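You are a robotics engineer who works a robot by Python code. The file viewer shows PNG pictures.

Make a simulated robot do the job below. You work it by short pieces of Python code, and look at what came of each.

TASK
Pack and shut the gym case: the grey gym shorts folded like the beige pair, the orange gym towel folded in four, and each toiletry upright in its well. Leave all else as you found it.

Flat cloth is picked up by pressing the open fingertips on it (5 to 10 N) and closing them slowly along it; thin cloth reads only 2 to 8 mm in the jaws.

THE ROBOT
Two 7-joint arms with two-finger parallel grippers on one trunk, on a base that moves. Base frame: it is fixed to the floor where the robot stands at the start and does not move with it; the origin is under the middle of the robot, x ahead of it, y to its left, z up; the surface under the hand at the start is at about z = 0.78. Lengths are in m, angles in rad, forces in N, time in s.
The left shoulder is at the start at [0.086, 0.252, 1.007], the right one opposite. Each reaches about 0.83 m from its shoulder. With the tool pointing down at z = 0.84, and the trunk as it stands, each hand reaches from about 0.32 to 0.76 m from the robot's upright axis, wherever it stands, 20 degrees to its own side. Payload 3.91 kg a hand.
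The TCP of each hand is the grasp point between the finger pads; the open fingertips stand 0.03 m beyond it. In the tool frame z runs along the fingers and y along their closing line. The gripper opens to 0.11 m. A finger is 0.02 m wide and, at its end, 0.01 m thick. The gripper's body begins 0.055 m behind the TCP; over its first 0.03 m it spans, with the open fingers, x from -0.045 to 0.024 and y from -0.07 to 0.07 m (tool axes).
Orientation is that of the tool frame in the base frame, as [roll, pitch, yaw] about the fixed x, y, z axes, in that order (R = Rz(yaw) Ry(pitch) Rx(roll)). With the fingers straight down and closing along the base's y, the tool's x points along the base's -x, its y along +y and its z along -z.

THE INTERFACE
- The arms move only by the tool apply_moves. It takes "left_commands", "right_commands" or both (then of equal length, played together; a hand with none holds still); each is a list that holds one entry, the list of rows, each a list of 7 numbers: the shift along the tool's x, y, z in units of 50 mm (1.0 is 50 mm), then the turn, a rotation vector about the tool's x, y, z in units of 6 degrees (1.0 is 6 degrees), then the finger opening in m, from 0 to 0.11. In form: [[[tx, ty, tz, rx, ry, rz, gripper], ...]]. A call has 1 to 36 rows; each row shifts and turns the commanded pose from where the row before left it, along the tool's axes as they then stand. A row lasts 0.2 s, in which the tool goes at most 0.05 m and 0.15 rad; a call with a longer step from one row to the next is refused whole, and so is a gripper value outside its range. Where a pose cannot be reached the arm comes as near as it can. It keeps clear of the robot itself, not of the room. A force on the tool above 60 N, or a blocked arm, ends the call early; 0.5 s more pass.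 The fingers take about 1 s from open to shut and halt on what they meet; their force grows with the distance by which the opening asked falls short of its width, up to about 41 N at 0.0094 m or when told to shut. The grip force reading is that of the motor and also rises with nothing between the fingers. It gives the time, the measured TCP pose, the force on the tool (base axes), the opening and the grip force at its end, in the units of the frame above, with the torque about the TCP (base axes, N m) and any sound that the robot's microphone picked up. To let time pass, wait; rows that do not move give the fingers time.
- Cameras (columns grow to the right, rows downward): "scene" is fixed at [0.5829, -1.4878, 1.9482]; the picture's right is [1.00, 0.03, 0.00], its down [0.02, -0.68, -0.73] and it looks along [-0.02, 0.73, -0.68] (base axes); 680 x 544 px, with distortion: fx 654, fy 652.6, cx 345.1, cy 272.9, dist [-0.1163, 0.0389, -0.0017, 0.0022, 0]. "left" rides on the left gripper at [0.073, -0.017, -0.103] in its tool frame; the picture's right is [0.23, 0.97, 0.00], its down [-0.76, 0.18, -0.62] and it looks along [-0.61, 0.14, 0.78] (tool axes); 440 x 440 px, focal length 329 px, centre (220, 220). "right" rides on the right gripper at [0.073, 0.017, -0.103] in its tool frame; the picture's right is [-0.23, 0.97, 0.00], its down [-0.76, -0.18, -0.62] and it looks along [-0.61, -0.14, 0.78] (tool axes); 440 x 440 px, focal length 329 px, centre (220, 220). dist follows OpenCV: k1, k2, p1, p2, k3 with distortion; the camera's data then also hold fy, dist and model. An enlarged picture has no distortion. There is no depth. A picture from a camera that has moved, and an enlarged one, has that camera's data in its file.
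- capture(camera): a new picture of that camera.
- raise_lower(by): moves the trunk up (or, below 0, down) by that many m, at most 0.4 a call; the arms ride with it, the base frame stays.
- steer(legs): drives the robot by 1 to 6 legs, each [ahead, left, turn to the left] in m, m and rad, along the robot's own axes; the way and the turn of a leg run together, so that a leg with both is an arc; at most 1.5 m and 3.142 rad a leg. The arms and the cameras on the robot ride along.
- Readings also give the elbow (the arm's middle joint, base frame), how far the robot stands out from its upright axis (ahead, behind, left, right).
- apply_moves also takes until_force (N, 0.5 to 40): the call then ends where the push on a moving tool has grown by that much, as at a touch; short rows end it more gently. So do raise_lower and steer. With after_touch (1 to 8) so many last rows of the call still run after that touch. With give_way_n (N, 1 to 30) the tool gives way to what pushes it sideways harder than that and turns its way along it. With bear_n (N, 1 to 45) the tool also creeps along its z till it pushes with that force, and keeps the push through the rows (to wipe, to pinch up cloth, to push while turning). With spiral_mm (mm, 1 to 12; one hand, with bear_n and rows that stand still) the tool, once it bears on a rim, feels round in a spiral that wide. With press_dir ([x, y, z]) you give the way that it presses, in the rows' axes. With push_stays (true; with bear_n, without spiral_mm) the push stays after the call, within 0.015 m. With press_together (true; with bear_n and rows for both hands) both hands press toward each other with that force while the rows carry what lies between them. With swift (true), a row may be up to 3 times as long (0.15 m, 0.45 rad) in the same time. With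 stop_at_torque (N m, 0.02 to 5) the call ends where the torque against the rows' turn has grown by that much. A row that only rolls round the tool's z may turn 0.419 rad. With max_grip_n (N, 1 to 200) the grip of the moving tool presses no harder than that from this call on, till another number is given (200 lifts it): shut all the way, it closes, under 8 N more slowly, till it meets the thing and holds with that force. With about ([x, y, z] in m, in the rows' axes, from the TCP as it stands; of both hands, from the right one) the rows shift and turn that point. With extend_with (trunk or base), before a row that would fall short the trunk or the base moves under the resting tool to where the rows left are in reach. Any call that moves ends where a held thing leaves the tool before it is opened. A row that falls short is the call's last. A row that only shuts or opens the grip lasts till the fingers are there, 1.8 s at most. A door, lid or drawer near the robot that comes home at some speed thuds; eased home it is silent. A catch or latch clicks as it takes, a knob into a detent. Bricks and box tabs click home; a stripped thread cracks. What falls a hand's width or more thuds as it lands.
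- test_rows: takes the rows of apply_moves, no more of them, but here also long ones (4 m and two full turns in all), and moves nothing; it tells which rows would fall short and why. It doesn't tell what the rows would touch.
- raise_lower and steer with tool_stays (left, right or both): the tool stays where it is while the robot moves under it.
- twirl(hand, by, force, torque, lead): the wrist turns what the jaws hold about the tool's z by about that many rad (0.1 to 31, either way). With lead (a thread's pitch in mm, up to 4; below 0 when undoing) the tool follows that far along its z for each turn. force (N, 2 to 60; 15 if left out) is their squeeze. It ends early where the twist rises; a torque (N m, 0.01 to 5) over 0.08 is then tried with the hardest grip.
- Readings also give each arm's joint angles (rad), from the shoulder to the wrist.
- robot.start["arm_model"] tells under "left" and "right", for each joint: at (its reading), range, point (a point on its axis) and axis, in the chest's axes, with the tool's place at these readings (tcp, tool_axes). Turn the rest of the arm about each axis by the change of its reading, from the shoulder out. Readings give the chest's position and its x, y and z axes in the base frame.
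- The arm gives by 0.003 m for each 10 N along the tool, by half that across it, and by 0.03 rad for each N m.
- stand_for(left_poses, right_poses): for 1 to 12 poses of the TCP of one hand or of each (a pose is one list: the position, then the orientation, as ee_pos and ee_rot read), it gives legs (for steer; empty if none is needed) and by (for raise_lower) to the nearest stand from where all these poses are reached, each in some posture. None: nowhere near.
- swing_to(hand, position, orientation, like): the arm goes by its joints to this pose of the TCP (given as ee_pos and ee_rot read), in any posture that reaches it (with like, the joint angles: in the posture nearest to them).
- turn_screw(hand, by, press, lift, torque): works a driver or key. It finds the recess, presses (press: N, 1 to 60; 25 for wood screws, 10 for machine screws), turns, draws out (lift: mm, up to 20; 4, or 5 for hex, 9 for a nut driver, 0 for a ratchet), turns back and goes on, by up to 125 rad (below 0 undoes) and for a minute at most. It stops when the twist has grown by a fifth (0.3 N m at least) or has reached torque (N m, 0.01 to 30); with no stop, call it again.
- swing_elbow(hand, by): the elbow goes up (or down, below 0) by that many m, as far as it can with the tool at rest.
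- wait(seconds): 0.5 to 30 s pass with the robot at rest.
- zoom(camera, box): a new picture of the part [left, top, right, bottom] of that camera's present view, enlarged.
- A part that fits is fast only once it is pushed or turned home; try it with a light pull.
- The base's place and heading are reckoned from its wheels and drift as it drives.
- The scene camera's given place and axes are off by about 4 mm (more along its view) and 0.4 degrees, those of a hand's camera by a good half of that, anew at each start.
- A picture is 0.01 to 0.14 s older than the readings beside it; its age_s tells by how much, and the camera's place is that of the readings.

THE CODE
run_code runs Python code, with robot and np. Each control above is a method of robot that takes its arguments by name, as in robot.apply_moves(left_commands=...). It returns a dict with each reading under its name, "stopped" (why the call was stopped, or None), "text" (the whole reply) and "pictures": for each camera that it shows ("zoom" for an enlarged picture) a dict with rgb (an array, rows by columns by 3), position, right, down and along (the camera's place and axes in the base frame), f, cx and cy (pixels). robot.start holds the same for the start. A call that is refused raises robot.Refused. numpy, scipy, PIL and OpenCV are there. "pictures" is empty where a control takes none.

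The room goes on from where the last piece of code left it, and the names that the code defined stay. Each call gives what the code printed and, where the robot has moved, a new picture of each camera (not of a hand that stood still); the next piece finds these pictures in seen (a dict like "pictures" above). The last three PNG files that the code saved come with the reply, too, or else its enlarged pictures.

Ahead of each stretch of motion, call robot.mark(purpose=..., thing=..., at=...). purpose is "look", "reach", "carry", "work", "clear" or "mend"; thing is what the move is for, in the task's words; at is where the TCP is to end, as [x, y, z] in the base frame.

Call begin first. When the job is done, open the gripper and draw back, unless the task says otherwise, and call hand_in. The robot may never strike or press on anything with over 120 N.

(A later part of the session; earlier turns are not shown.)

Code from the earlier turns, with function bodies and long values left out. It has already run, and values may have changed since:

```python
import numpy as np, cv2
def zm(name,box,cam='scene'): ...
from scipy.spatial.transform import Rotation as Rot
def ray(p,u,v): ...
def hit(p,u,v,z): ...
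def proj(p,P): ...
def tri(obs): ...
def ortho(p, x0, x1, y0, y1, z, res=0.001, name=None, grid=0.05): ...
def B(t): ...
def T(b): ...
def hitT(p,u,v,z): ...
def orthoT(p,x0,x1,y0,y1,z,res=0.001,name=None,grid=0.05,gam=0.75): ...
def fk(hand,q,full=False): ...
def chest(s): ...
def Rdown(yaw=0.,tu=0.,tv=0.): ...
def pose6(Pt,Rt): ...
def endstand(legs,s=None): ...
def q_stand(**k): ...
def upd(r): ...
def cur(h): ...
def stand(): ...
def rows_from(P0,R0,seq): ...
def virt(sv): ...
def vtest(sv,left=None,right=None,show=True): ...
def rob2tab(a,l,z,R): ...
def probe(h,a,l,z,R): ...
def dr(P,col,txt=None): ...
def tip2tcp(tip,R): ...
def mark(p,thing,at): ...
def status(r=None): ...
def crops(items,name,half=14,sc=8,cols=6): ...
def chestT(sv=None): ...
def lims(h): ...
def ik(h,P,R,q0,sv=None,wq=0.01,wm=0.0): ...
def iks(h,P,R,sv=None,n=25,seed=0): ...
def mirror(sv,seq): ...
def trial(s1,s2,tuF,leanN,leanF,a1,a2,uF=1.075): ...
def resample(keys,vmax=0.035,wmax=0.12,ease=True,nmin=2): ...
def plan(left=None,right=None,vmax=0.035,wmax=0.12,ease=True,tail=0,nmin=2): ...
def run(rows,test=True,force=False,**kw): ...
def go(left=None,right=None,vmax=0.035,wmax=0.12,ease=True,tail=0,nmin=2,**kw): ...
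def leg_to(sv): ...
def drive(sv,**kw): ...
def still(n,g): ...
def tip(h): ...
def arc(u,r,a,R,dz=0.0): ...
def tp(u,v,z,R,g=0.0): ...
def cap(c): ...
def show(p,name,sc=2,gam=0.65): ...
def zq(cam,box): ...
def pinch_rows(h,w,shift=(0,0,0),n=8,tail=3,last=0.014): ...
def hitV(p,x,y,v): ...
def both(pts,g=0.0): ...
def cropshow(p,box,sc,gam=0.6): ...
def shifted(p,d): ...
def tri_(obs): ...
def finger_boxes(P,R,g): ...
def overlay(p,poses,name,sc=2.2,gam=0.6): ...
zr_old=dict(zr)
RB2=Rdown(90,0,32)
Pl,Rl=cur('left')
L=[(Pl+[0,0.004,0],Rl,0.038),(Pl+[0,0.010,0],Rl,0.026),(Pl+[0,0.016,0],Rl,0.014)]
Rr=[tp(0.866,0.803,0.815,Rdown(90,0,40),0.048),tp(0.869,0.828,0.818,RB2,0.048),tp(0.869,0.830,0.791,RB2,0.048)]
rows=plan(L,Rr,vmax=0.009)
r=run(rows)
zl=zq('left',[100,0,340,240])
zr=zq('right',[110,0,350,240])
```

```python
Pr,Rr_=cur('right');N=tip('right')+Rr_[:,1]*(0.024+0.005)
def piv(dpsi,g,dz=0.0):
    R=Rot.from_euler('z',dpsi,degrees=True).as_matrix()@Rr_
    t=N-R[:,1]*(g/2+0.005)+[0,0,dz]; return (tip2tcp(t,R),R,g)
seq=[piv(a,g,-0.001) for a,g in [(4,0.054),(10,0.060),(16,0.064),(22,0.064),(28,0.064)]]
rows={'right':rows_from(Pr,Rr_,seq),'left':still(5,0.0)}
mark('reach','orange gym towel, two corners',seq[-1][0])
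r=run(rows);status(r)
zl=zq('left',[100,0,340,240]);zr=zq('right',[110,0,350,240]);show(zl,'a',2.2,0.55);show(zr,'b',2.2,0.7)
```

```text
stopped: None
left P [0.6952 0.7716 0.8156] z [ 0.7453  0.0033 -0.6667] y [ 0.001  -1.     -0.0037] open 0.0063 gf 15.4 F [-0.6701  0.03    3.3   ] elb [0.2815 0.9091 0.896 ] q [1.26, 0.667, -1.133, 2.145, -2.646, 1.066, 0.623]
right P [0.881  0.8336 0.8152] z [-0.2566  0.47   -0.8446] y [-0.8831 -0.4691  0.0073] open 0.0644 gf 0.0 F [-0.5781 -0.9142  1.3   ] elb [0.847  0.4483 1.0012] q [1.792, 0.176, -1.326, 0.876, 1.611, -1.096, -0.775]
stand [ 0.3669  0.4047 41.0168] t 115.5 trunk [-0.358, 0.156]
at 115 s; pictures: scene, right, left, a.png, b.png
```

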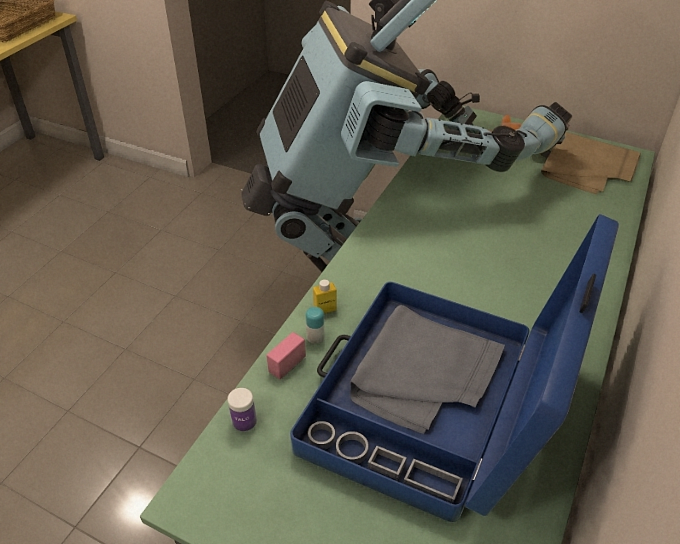

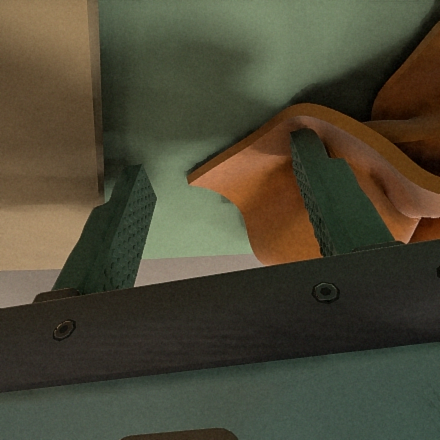

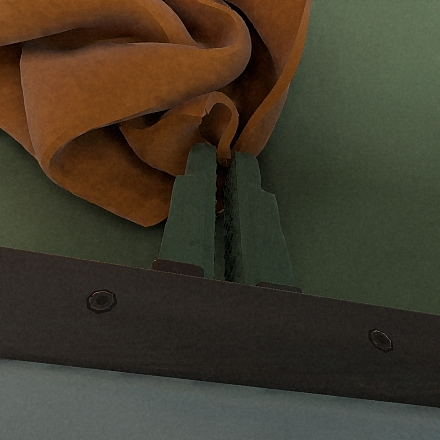

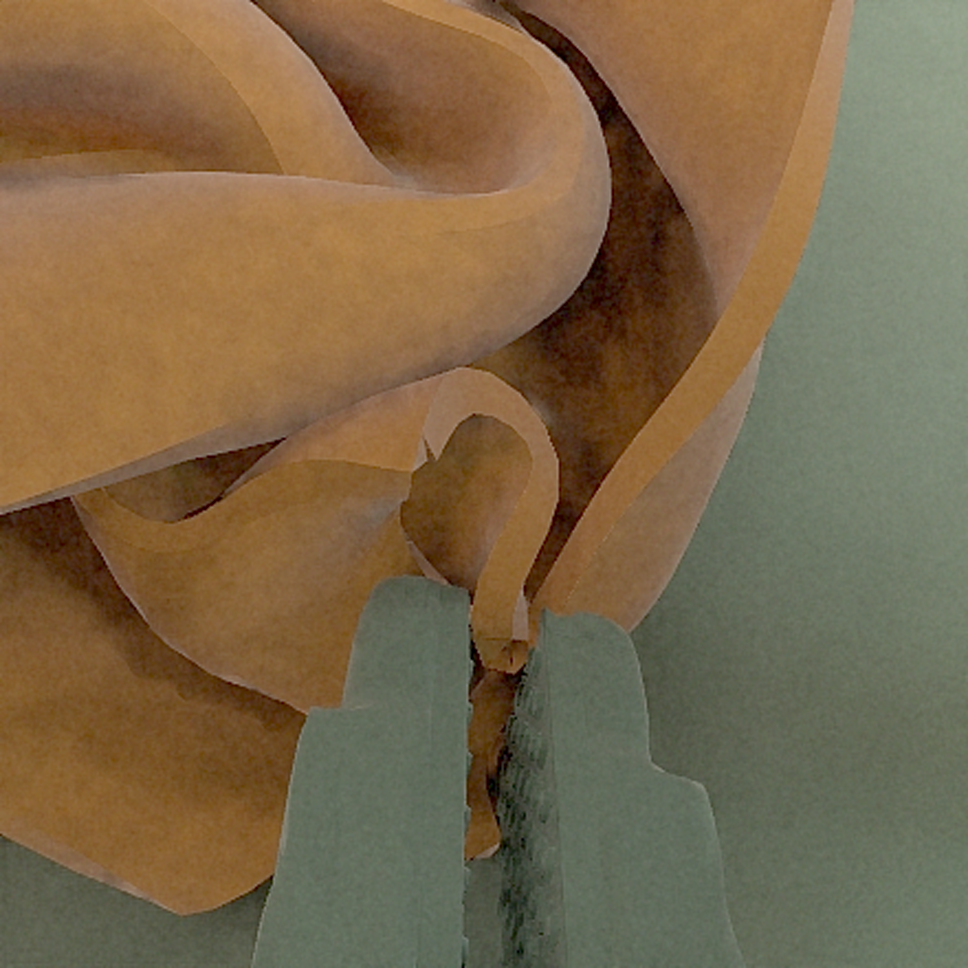

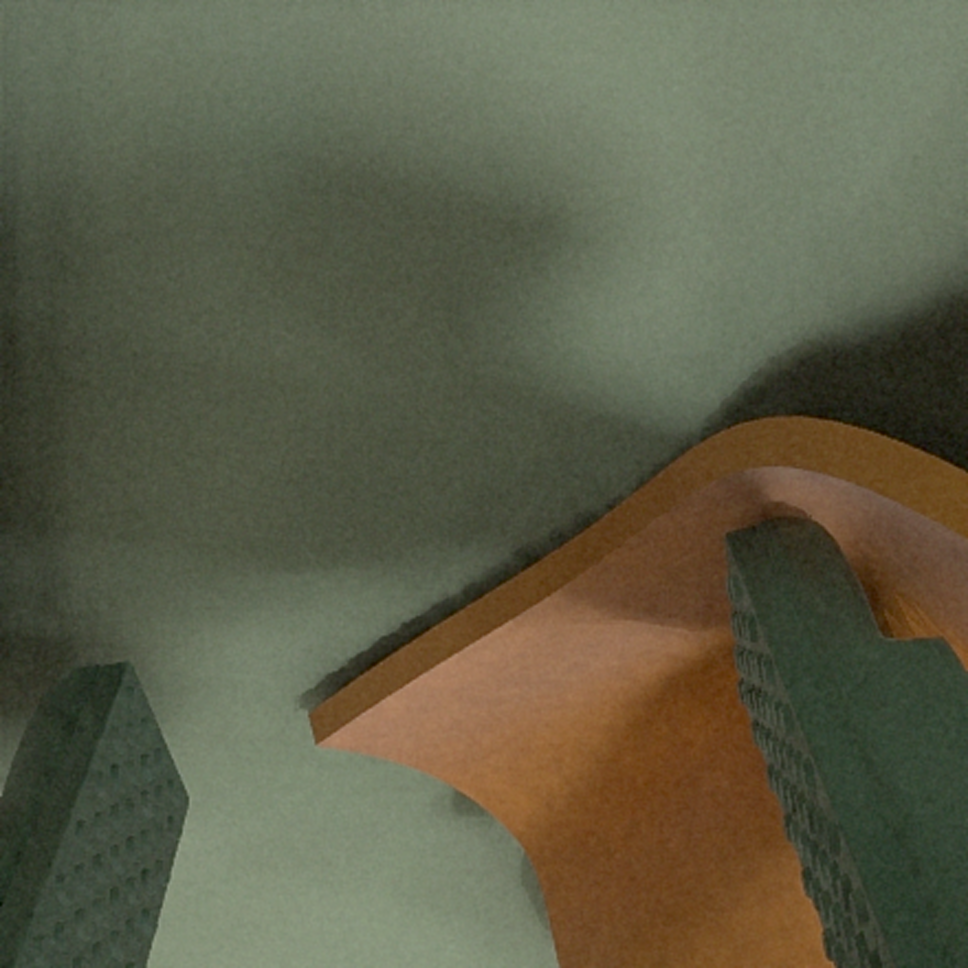

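```python
Pr,Rr_=cur('right');y=Rr_[:,1].copy();y[2]=0
mark('work','orange gym towel, pinch the far corner',Pr+y*0.025)
r=run({'right':pinch_rows('right',0.064,y*0.025,n=8,tail=2)},bear_n=5);status(r)
zr=zq('right',[110,0,350,240]);show(zr,'b',2.2,0.7)
```

```text
stopped: None
left P [0.6952 0.7716 0.8156] z [ 0.7453  0.0033 -0.6667] y [ 0.001  -1.     -0.0037] open 0.0063 gf 15.4 F [-1.0256  0.0907  3.6   ] elb [0.2815 0.9091 0.896 ] q [1.26, 0.667, -1.133, 2.145, -2.646, 1.066, 0.623]
right P [0.8584 0.8229 0.8142] z [-0.2517  0.4745 -0.8435] y [-0.8844 -0.4667  0.0013] open 0.0 gf 31.2 F [ 0.122  -0.2741  4.5   ] elb [0.8565 0.4295 0.995 ] q [1.772, 0.241, -1.344, 1.054, 1.559, -1.068, -0.649]
stand [ 0.3669  0.4047 41.0168] t 118.0 trunk [-0.358, 0.156]
at 118 s; pictures: scene, right, b.png
```

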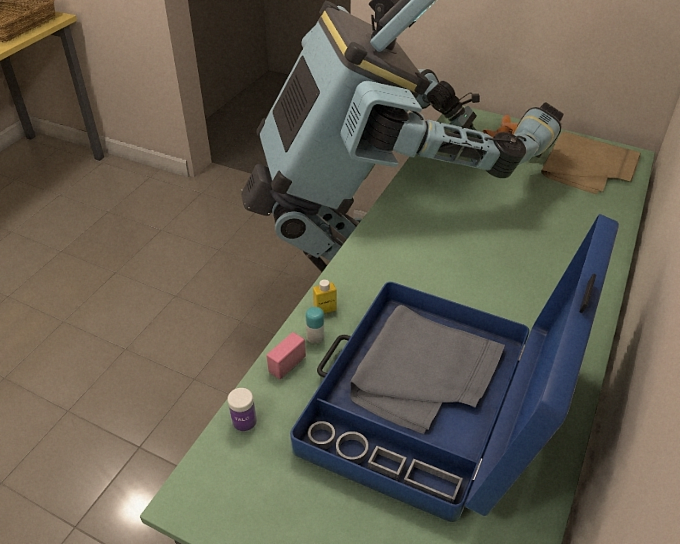

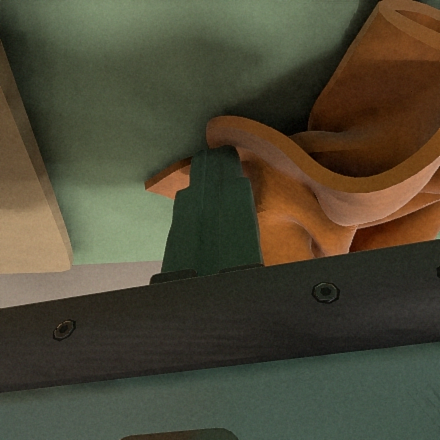

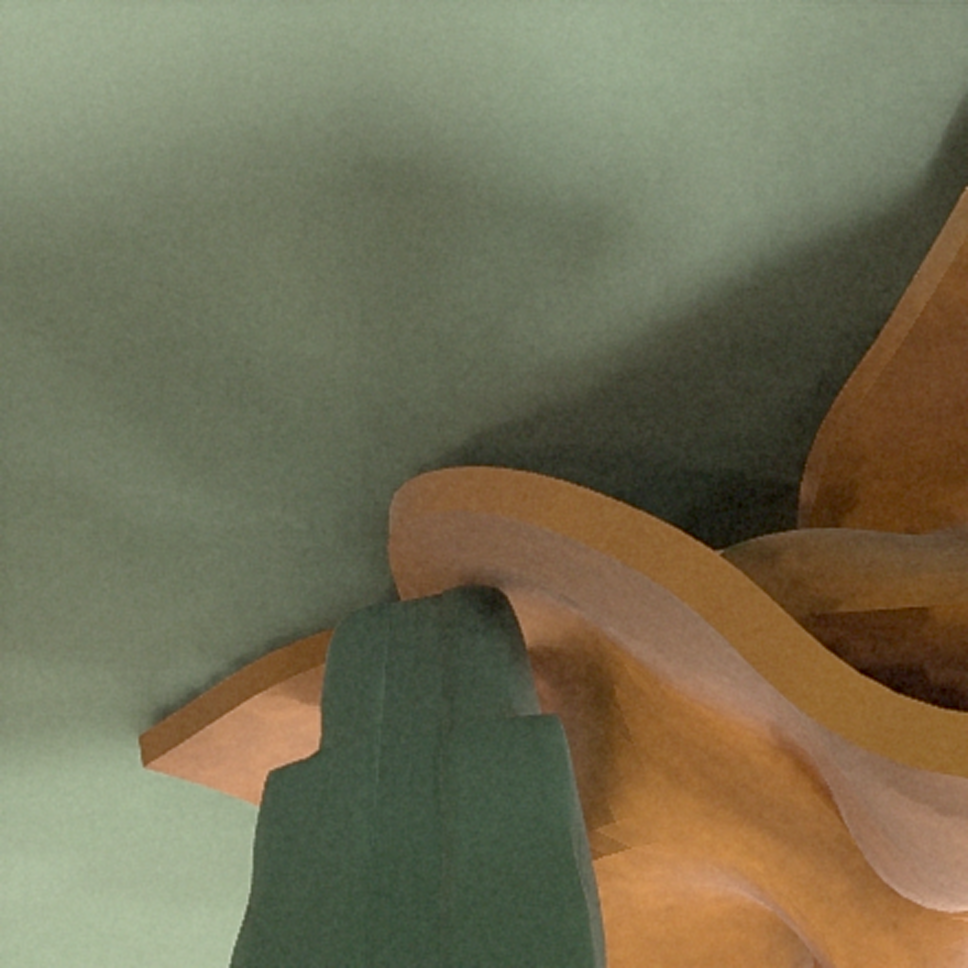

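```python
Pr,Rr_=cur('right')
L=[tp(0.705,0.765,0.82,Rdown(175,42)),tp(0.67,0.73,0.85,Rdown(155,28)),tp(0.645,0.69,0.86,Rdown(135,15))]
Rr=[(Pr+[0.005,-0.04,-0.0007],Rr_,0.0),(Pr+[0.018,-0.13,-0.0007],Rr_,0.0),(Pr+[0.045,-0.24,-0.0007],Rr_,0.0)]
mark('mend','orange gym towel, draw it out',Rr[-1][0])
r=go(L,Rr,vmax=0.02);status(r)
pl=cap('left');pr=cap('right');show(pl,'a',2.2,0.55);show(pr,'b',2.2,0.7)
```

```text
stopped: None
left P [0.6366 0.6897 0.8865] z [ 0.2536 -0.0016 -0.9673] y [-0.6897 -0.7015 -0.1796] open 0.0063 gf 14.5 F [-0.0507 -0.132  -0.7   ] elb [0.4027 0.9225 0.9881] q [1.726, 0.438, -1.292, 2.224, -1.99, 1.716, 0.154]
right P [0.9039 0.5828 0.8141] z [-0.2518  0.4716 -0.8451] y [-0.8844 -0.4667  0.003 ] open 0.0 gf 31.8 F [-0.5888 -0.1527  2.8   ] elb [0.9002 0.1907 1.005 ] q [1.621, 0.976, -1.299, 1.78, 1.628, -1.037, -0.665]
stand [ 0.3669  0.4047 41.0168] t 121.2 trunk [-0.358, 0.156]
at 122 s; pictures: scene, right, left, a.png, b.png
```

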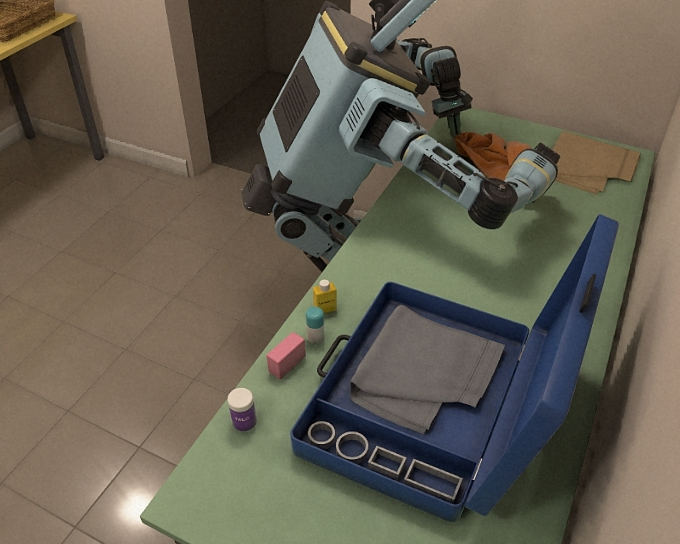

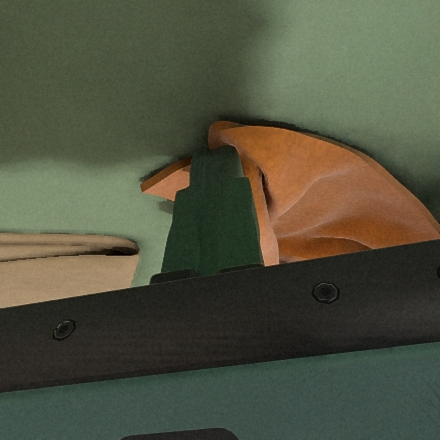

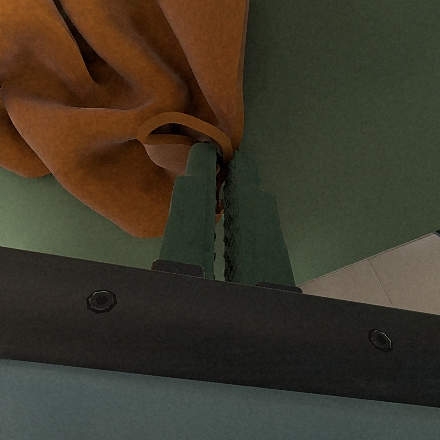

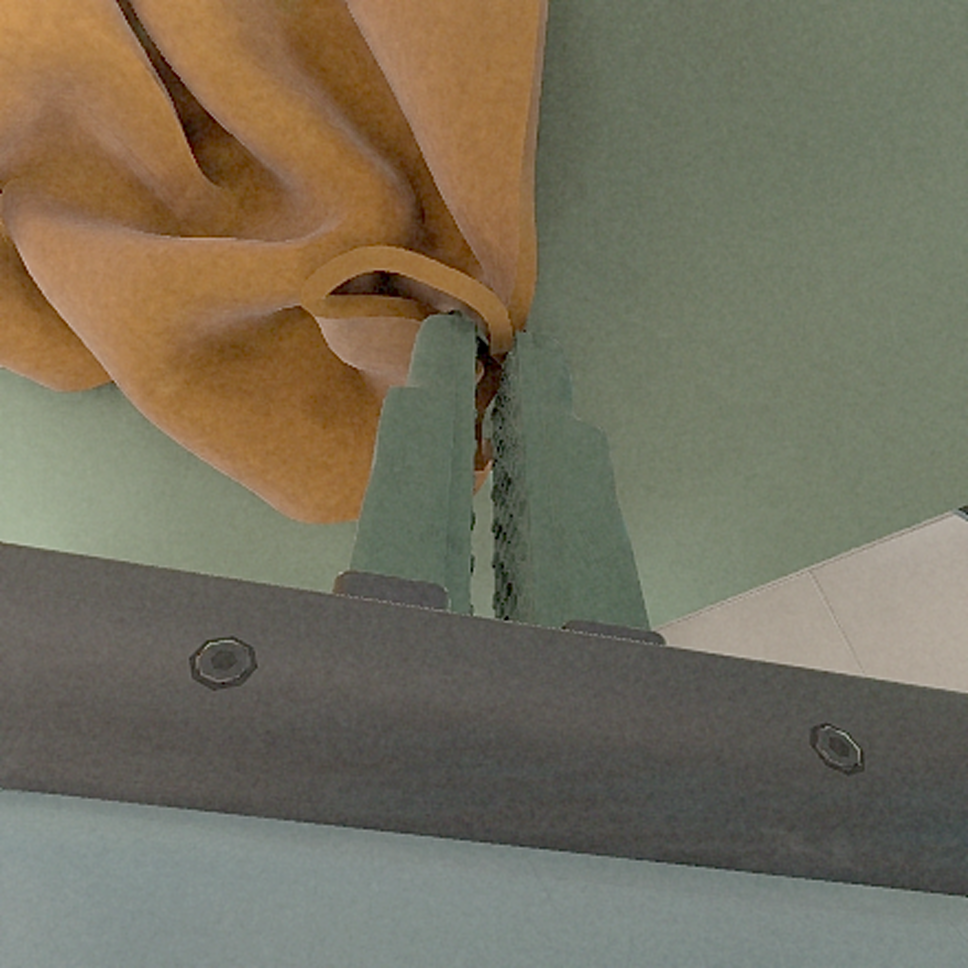

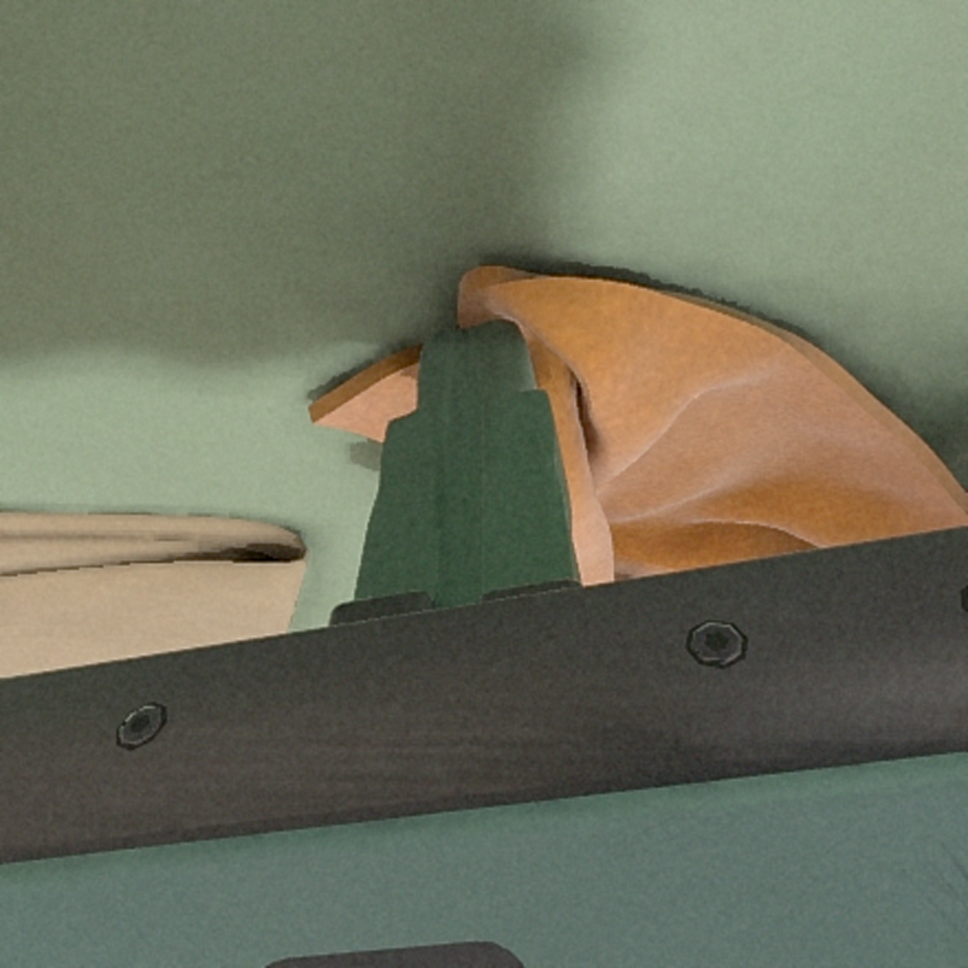

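```python
mark('mend','orange gym towel, far corner',[0.90,0.57,0.90])
r=go(right=[tp(0.897,0.59,0.82,Rdown(112,0,22)@np.eye(3),0.02),tp(0.895,0.565,0.87,Rdown(80,0,0),0.05)],vmax=0.025,wmax=0.14);status(r)
pr=cap('right');show(pr,'b',2.2,0.7)
orthoT(pr,0.75,1.02,0.5,0.8,0.785,res=0.0004,grid=0.02,name='o');
```

```text
stopped: None
left P [0.6368 0.6898 0.8865] z [ 0.2536 -0.0011 -0.9673] y [-0.6883 -0.7029 -0.1796] open 0.0063 gf 14.6 F [-0.2234  0.01   -0.4   ] elb [0.4018 0.9223 0.9879] q [1.726, 0.438, -1.292, 2.224, -1.991, 1.714, 0.155]
right P [0.8955 0.5654 0.8991] z [ 0.0012 -0.0022 -1.    ] y [-0.9845  0.1754 -0.0016] open 0.05 gf 0.0 F [ 0.2741  0.122  -0.3   ] elb [0.9177 0.2597 1.0567] q [1.927, 0.803, -1.363, 1.847, 1.478, -1.686, 0.346]
stand [ 0.3669  0.4047 41.0168] t 123.9 trunk [-0.358, 0.156]
at 124 s; pictures: scene, right, b.png, o.png
```

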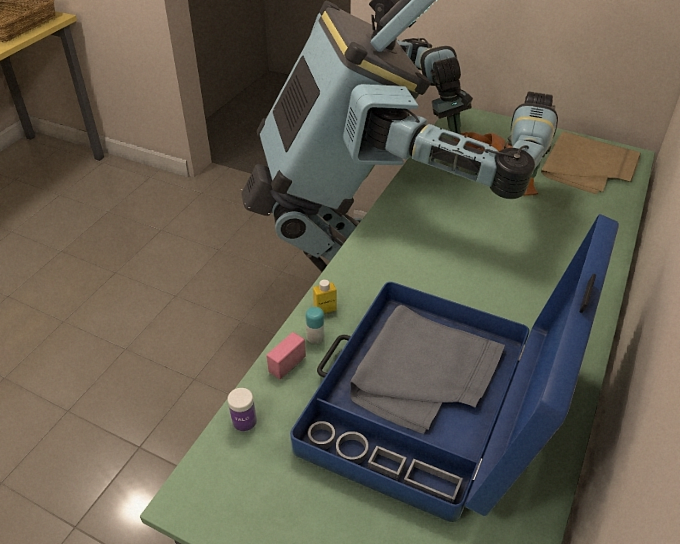

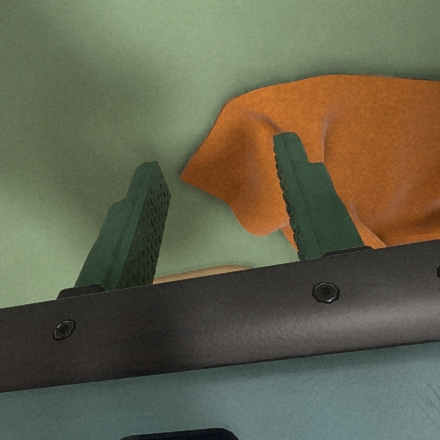

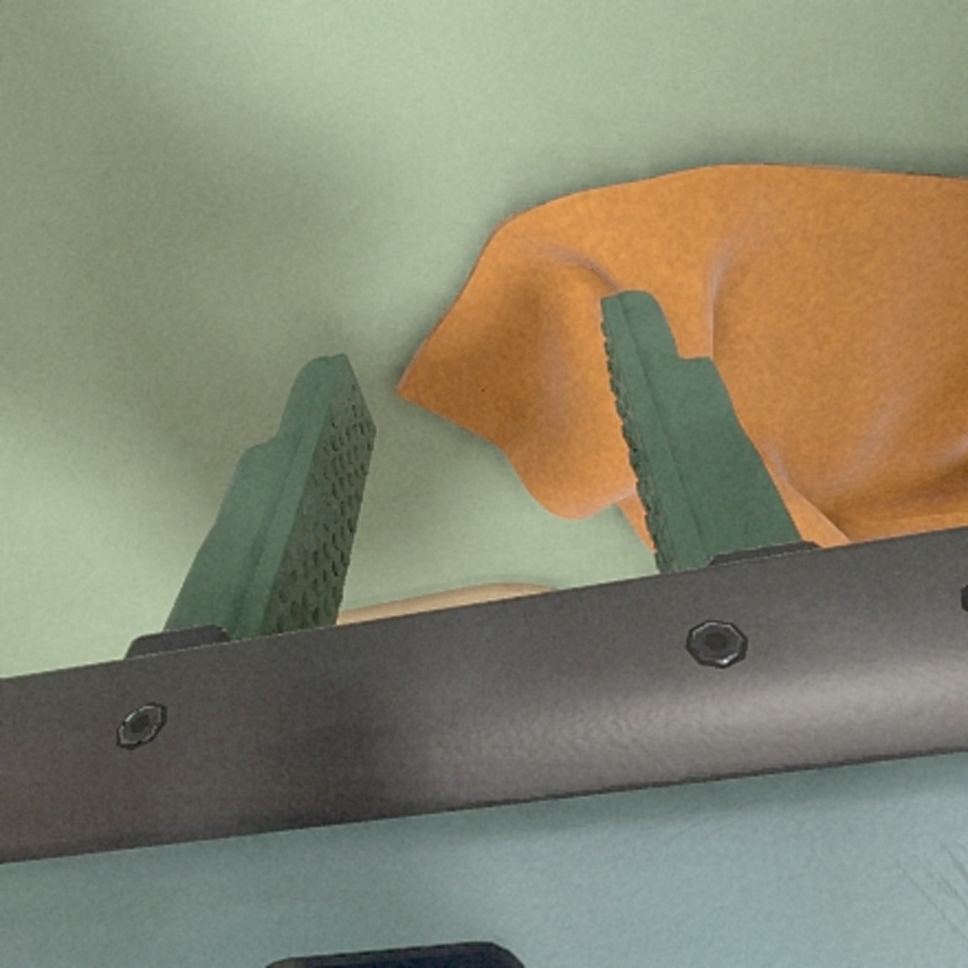

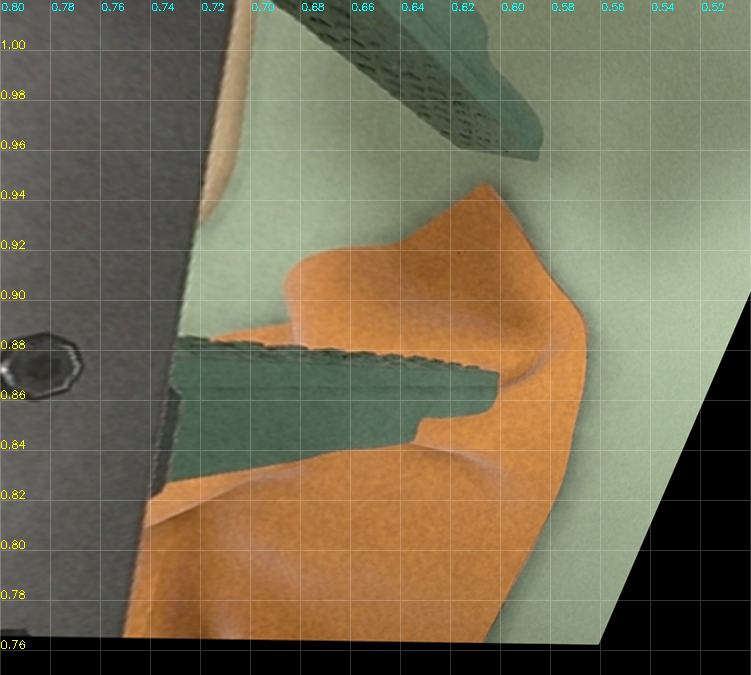

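```python
R85=Rdown(85)
mark('reach','orange gym towel, far corner',[0.903,0.609,0.815])
r=go(right=[tp(0.903,0.606,0.82,R85,0.046),tp(0.903,0.609,0.791,R85,0.046)],vmax=0.02)
r=run({'right':still(5,0.046)},bear_n=7);status(r)
show(zq('right',[110,40,350,280]),'a',2,0.7)
```

```text
stopped: None
left P [0.6366 0.6895 0.8866] z [ 0.2536 -0.0011 -0.9673] y [-0.6883 -0.7029 -0.1796] open 0.0063 gf 14.8 F [-0.0507 -0.132  -0.4   ] elb [0.4024 0.9224 0.988 ] q [1.726, 0.438, -1.29, 2.224, -1.99, 1.716, 0.155]
right P [0.9029 0.61   0.8152] z [-0.0014  0.0021 -1.    ] y [-0.9965  0.0832  0.0016] open 0.0459 gf 0.0 F [0.7615 0.0107 5.9   ] elb [0.9093 0.301  1.0211] q [1.82, 0.665, -1.443, 1.644, 1.353, -1.539, 0.197]
stand [ 0.3669  0.4047 41.0168] t 126.8 trunk [-0.358, 0.156]
at 127 s; pictures: scene, right, a.png
```

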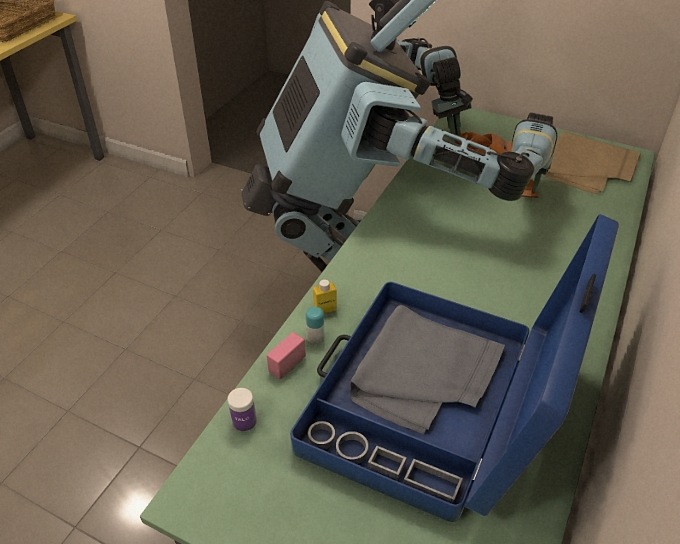

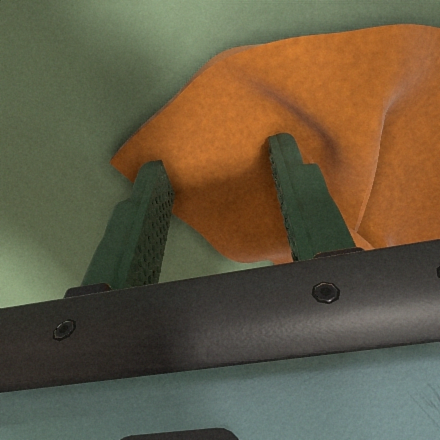

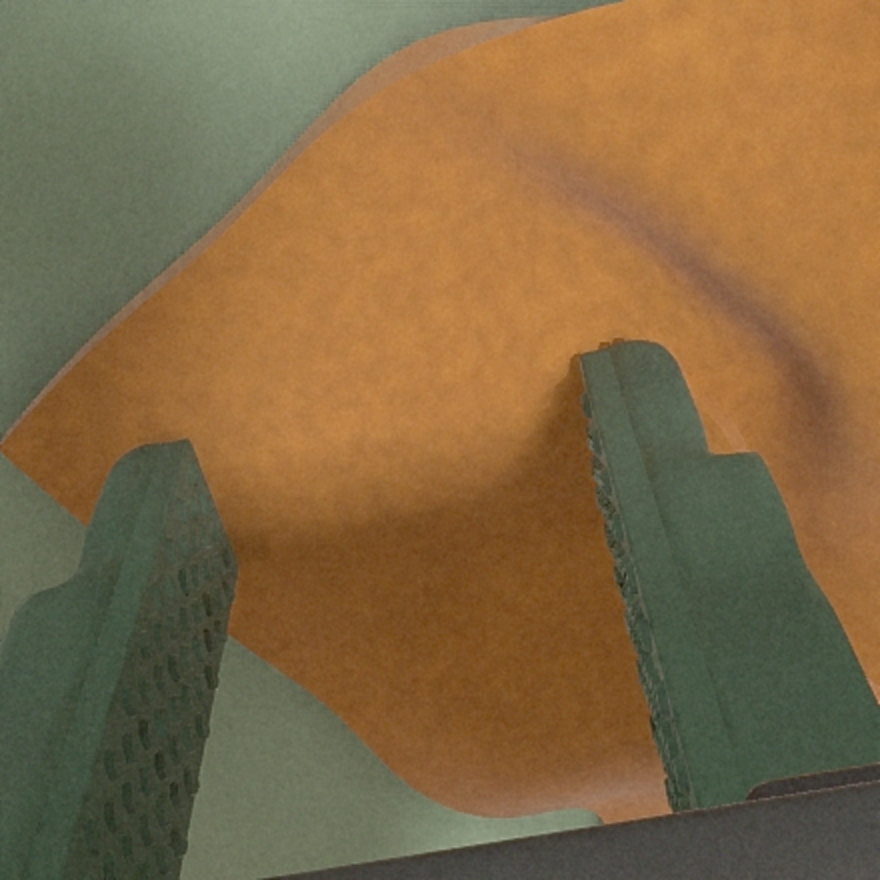

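```python
mark('work','orange gym towel, pinch the far corner',cur('right')[0])
r=run({'right':pinch_rows('right',0.046,(-0.008,0,0),n=7,tail=2)},bear_n=7);status(r)
show(zq('right',[110,40,350,280]),'a',2,0.7)
```

```text
stopped: None
left P [0.6363 0.6896 0.8867] z [ 0.2549 -0.0025 -0.967 ] y [-0.688  -0.7031 -0.1795] open 0.0063 gf 15.5 F [-0.2741 -0.122  -0.5   ] elb [0.4024 0.9224 0.988 ] q [1.726, 0.438, -1.29, 2.224, -1.99, 1.716, 0.155]
right P [0.8948 0.6099 0.8149] z [-0.0033  0.0043 -1.    ] y [-0.9968  0.0802  0.0036] open 0.0056 gf 6.1 F [-0.0413  1.0762  7.    ] elb [0.9092 0.3008 1.0191] q [1.813, 0.665, -1.44, 1.669, 1.347, -1.543, 0.218]
stand [ 0.3669  0.4047 41.0168] t 133.6 trunk [-0.358, 0.156]
at 134 s; pictures: scene, right, a.png
```

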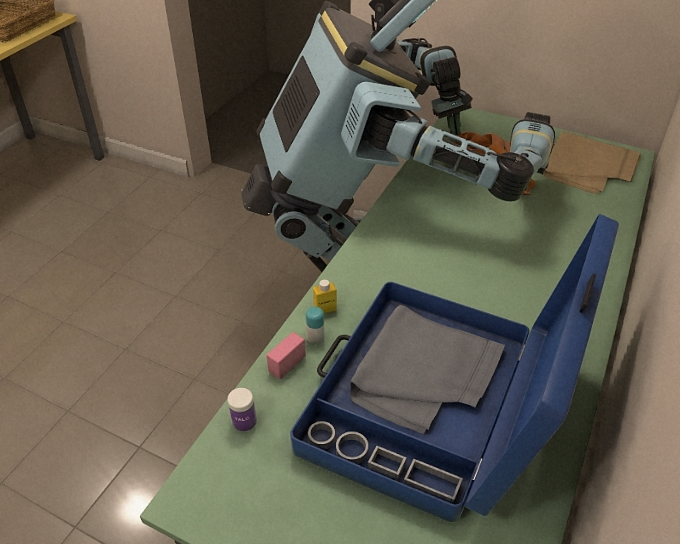

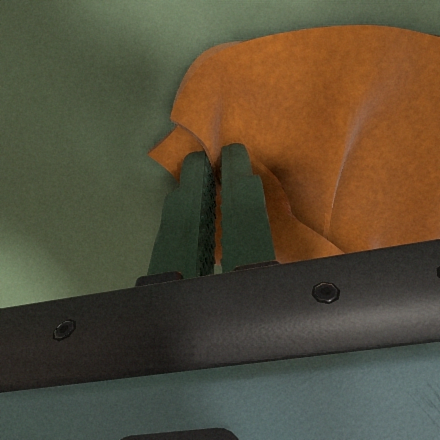

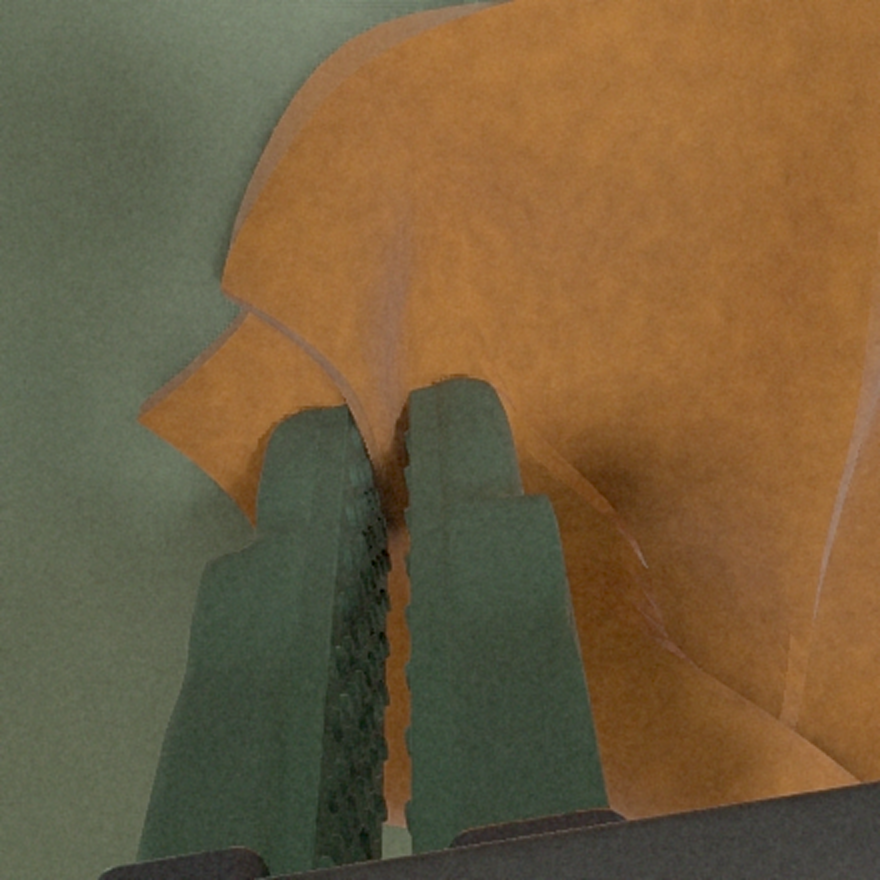

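```python
r=run({'left':still(2,0.0),'right':still(2,0.0)},max_grip_n=30);status(r)
def RP(a,l,z,yaw=0,tu=0,tv=0,g=0.0):
    """tip pose given in the robot's present axes"""
    P,R=rob2tab(a,l,z,Rdown(yaw,tu,tv)); return (tip2tcp(P,R),R,g)
mark('carry','orange gym towel',RP(0.48,0.12,1.13)[0])
L=[RP(0.41,0.05,0.89,75,10),RP(0.44,0.085,0.95,45,10)]
Rr=[RP(0.53,-0.18,0.84,35,0),RP(0.51,-0.16,0.93,10,5)]
r=go(L,Rr,vmax=0.025);status(r)
```

```text
stopped: None
left P [0.6363 0.6895 0.8868] z [ 0.2563 -0.0011 -0.9666] y [-0.6875 -0.7031 -0.1815] open 0.0044 gf 33.9 F [ 0.0407 -0.0914 -0.6   ] elb [0.4024 0.9224 0.988 ] q [1.726, 0.438, -1.29, 2.225, -1.99, 1.716, 0.157]
right P [0.8947 0.6097 0.8149] z [-0.006   0.0075 -1.    ] y [-0.9968  0.0802  0.0066] open 0.0037 gf 33.3 F [-0.6708  1.0149  6.3   ] elb [0.9092 0.3008 1.0191] q [1.812, 0.668, -1.438, 1.672, 1.349, -1.539, 0.216]
stand [ 0.3669  0.4047 41.0168] t 134.1 trunk [-0.358, 0.156]
stopped: None
left P [0.6401 0.7544 0.9791] z [ 0.1255  0.1175 -0.9851] y [-0.9903  0.0737 -0.1174] open 0.0048 gf 26.3 F [ 0.4874 -0.1114 -0.5   ] elb [0.3954 0.9435 1.118 ] q [2.159, 0.506, -1.407, 2.07, -1.604, 1.719, -0.799]
right P [0.8535 0.6176 0.9564] z [ 0.0675  0.0507 -0.9964] y [-0.7761  0.6302 -0.0205] open 0.0037 gf 24.2 F [ 0.152   0.3961 -0.4   ] elb [0.9149 0.3176 1.073 ] q [1.993, 0.632, -1.285, 1.85, 1.47, -1.785, 1.012]
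stand [ 0.3669  0.4047 41.0168] t 137.3 trunk [-0.358, 0.156]
at 137 s; pictures: scene, right, left
```

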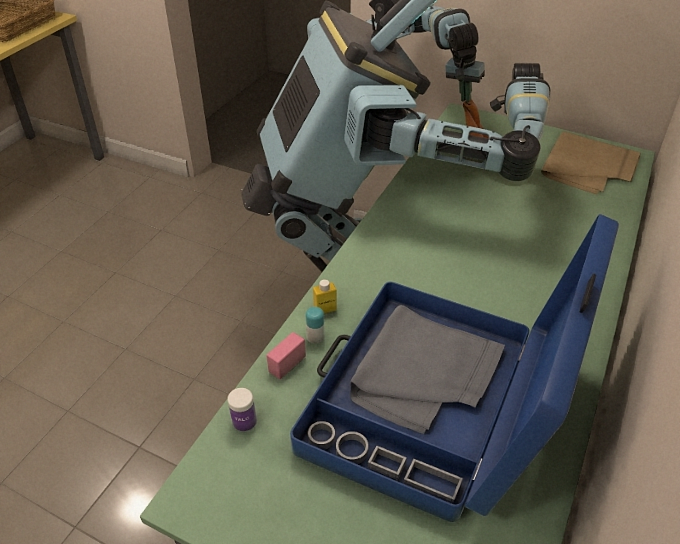

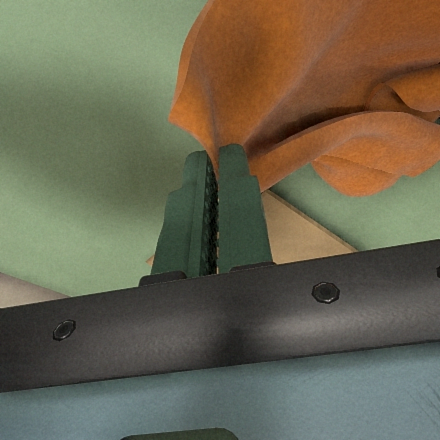

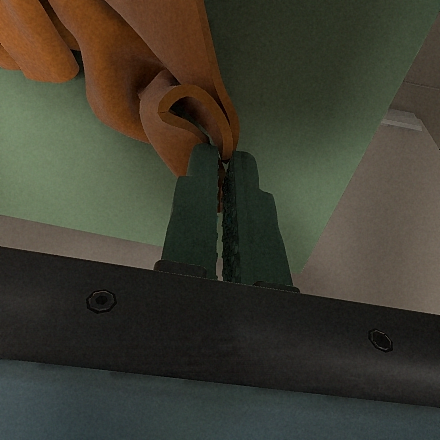

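```python
L=[RP(0.50,0.105,1.06,20,20),RP(0.57,0.125,1.19,0,35)]
Rr=[RP(0.53,-0.15,1.05,-5,18),RP(0.57,-0.135,1.19,-15,35)]
mark('carry','orange gym towel',L[-1][0])
r=go(L,Rr,vmax=0.03);status(r)
s5=(0.30,0.36,0)
r=drive(s5);status(r)
show(zq('scene',[400,40,620,260]),'a',1.8)
```

```text
stopped: None
left P [0.7021 0.8624 1.2144] z [ 0.4297  0.3751 -0.8214] y [-0.6591  0.7521 -0.0013] open 0.003 gf 23.8 F [-0.7615 -0.0107 -0.9   ] elb [0.3734 0.9192 1.2382] q [2.559, 0.494, -1.332, 1.635, -1.691, 1.749, -2.023]
right P [0.8715 0.6663 1.2152] z [ 0.4374  0.3776 -0.8162] y [-0.4709  0.8694  0.1499] open 0.0037 gf 24.6 F [-0.3548 -0.9242  0.3   ] elb [0.8799 0.3328 1.236 ] q [2.557, 0.518, -1.326, 1.655, 1.447, -1.749, 1.375]
stand [ 0.3669  0.4047 41.0168] t 140.1 trunk [-0.358, 0.156]
steer None [ 0.2977  0.3593 -0.3507]
stopped: None
left P [0.8535 0.4816 1.214 ] z [ 0.5704 -0.0054 -0.8214] y [ 0.0076  1.     -0.0013] open 0.0026 gf 23.3 F [-0.3761  0.5988 -1.    ] elb [0.6438 0.7422 1.2371] q [2.557, 0.497, -1.33, 1.637, -1.689, 1.745, -2.028]
right P [0.8504 0.2212 1.2143] z [ 0.5758 -0.0042 -0.8176] y [0.2178 0.9646 0.1484] open 0.0037 gf 24.4 F [-0.6902 -0.4167  0.1   ] elb [ 0.6362 -0.0353  1.235 ] q [2.555, 0.52, -1.326, 1.658, 1.449, -1.749, 1.372]
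stand [ 0.2977  0.3593 -0.3507] t 143.3 trunk [-0.359, 0.155]
at 145 s; pictures: scene, right, left, a.png
```

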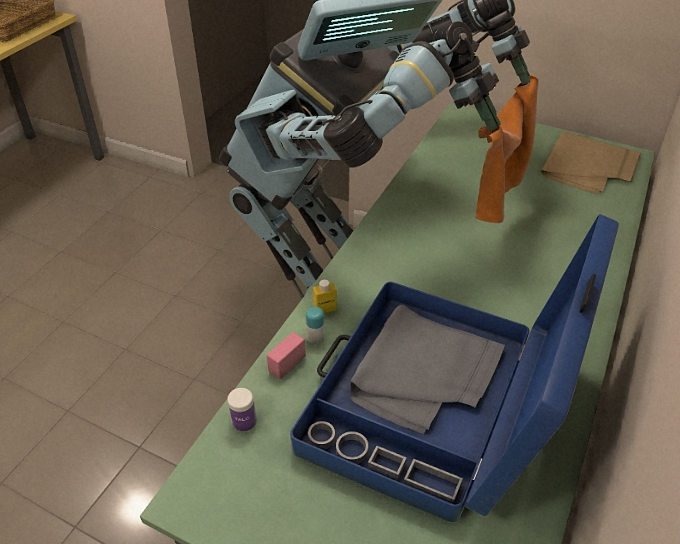

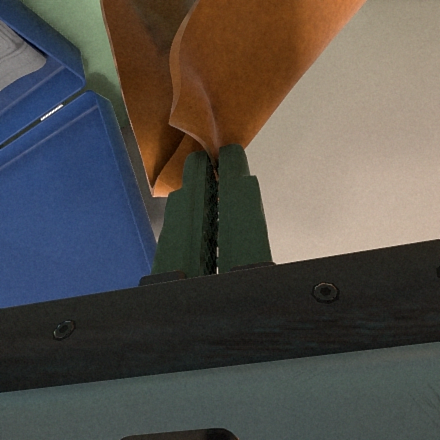

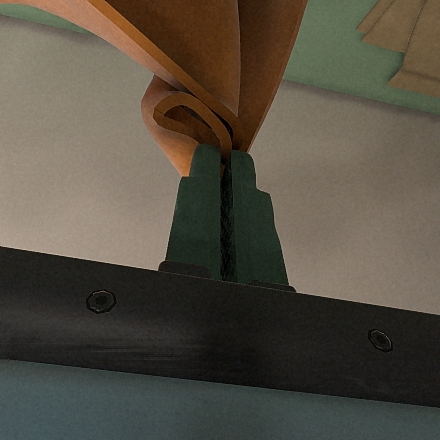

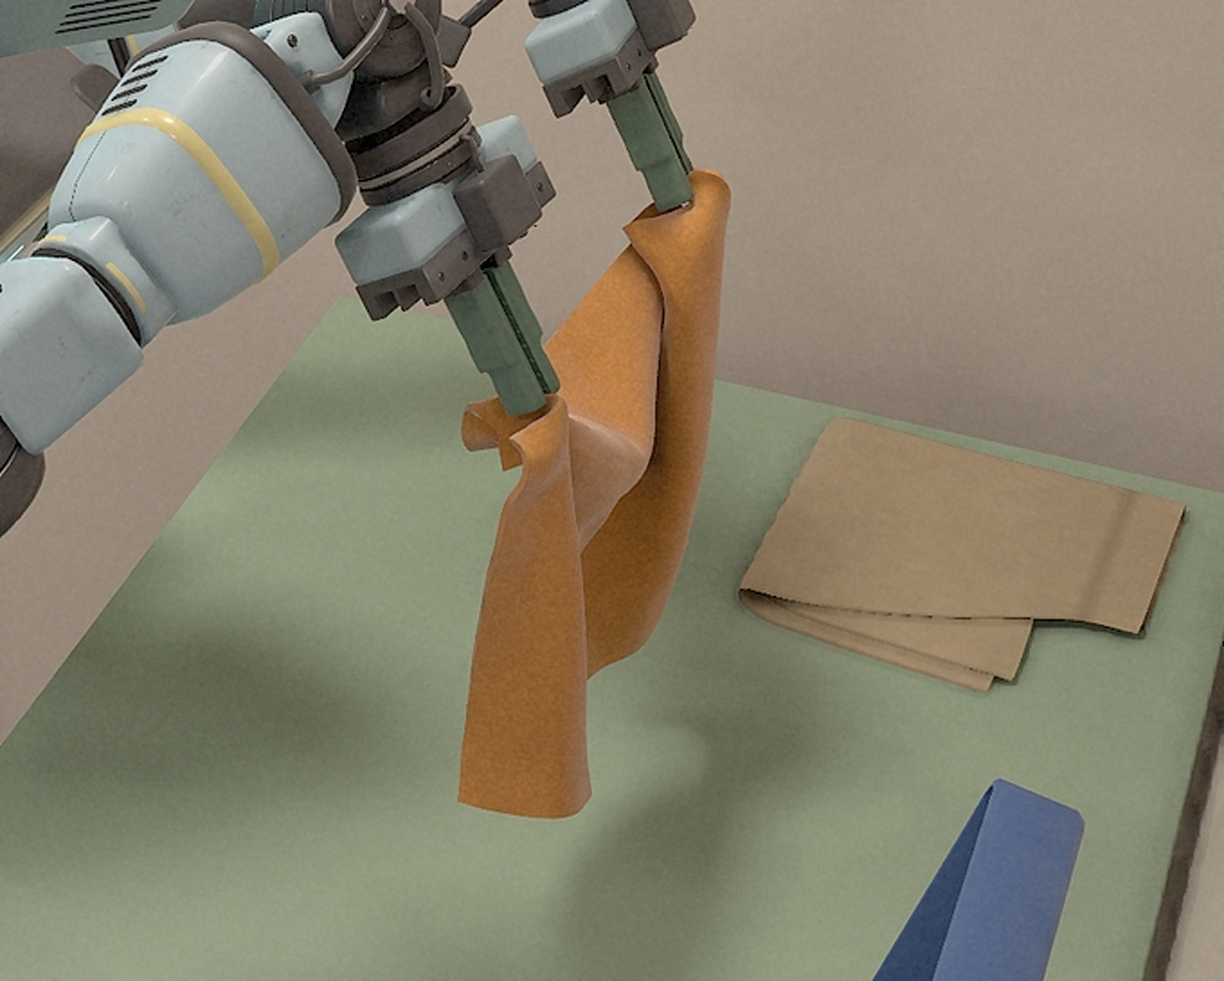

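```python
Pl,Rl=cur('left');Pr,Rr_=cur('right')
mark('work','orange gym towel, spread it',Pl+[0,0.1,-0.04])
r=go([(Pl+[0.02,0.06,-0.03],Rl,0.0)],[(Pr+[0.023,-0.06,-0.03],Rr_,0.0)],vmax=0.01,until_force=2.0);status(r)
print(np.linalg.norm(tip('left')-tip('right')))
show(zq('scene',[400,40,620,260]),'a',1.8);show(zq('left',[100,0,340,240]),'b',2)
```

```text
STOPPED stopped in row 6 (right hand): the force on the tool changed by as much as was asked; the commanded pose now lies on the row's line, as far along as the tool got
stopped: stopped in row 6 (right hand): the force on the tool changed by as much as was asked; the commanded pose now lies on the row's line, as far along as the tool got
left P [0.8626 0.5099 1.2   ] z [ 0.5704 -0.0074 -0.8214] y [ 0.0088  1.     -0.003 ] open 0.0026 gf 23.5 F [-0.4868 -0.8735 -0.7   ] elb [0.6391 0.7651 1.223 ] q [2.522, 0.572, -1.332, 1.674, -1.709, 1.719, -2.072]
right P [0.8607 0.193  1.1993] z [ 0.5762 -0.0034 -0.8173] y [0.2186 0.9642 0.1501] open 0.0037 gf 24.1 F [-0.5894  0.8322  0.5   ] elb [ 0.6317 -0.057   1.2201] q [2.513, 0.593, -1.323, 1.686, 1.422, -1.723, 1.325]
stand [ 0.2977  0.3593 -0.3507] t 148.5 trunk [-0.359, 0.155]
0.3168366688936093
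at 151 s; pictures: scene, right, left, a.png, b.png
```

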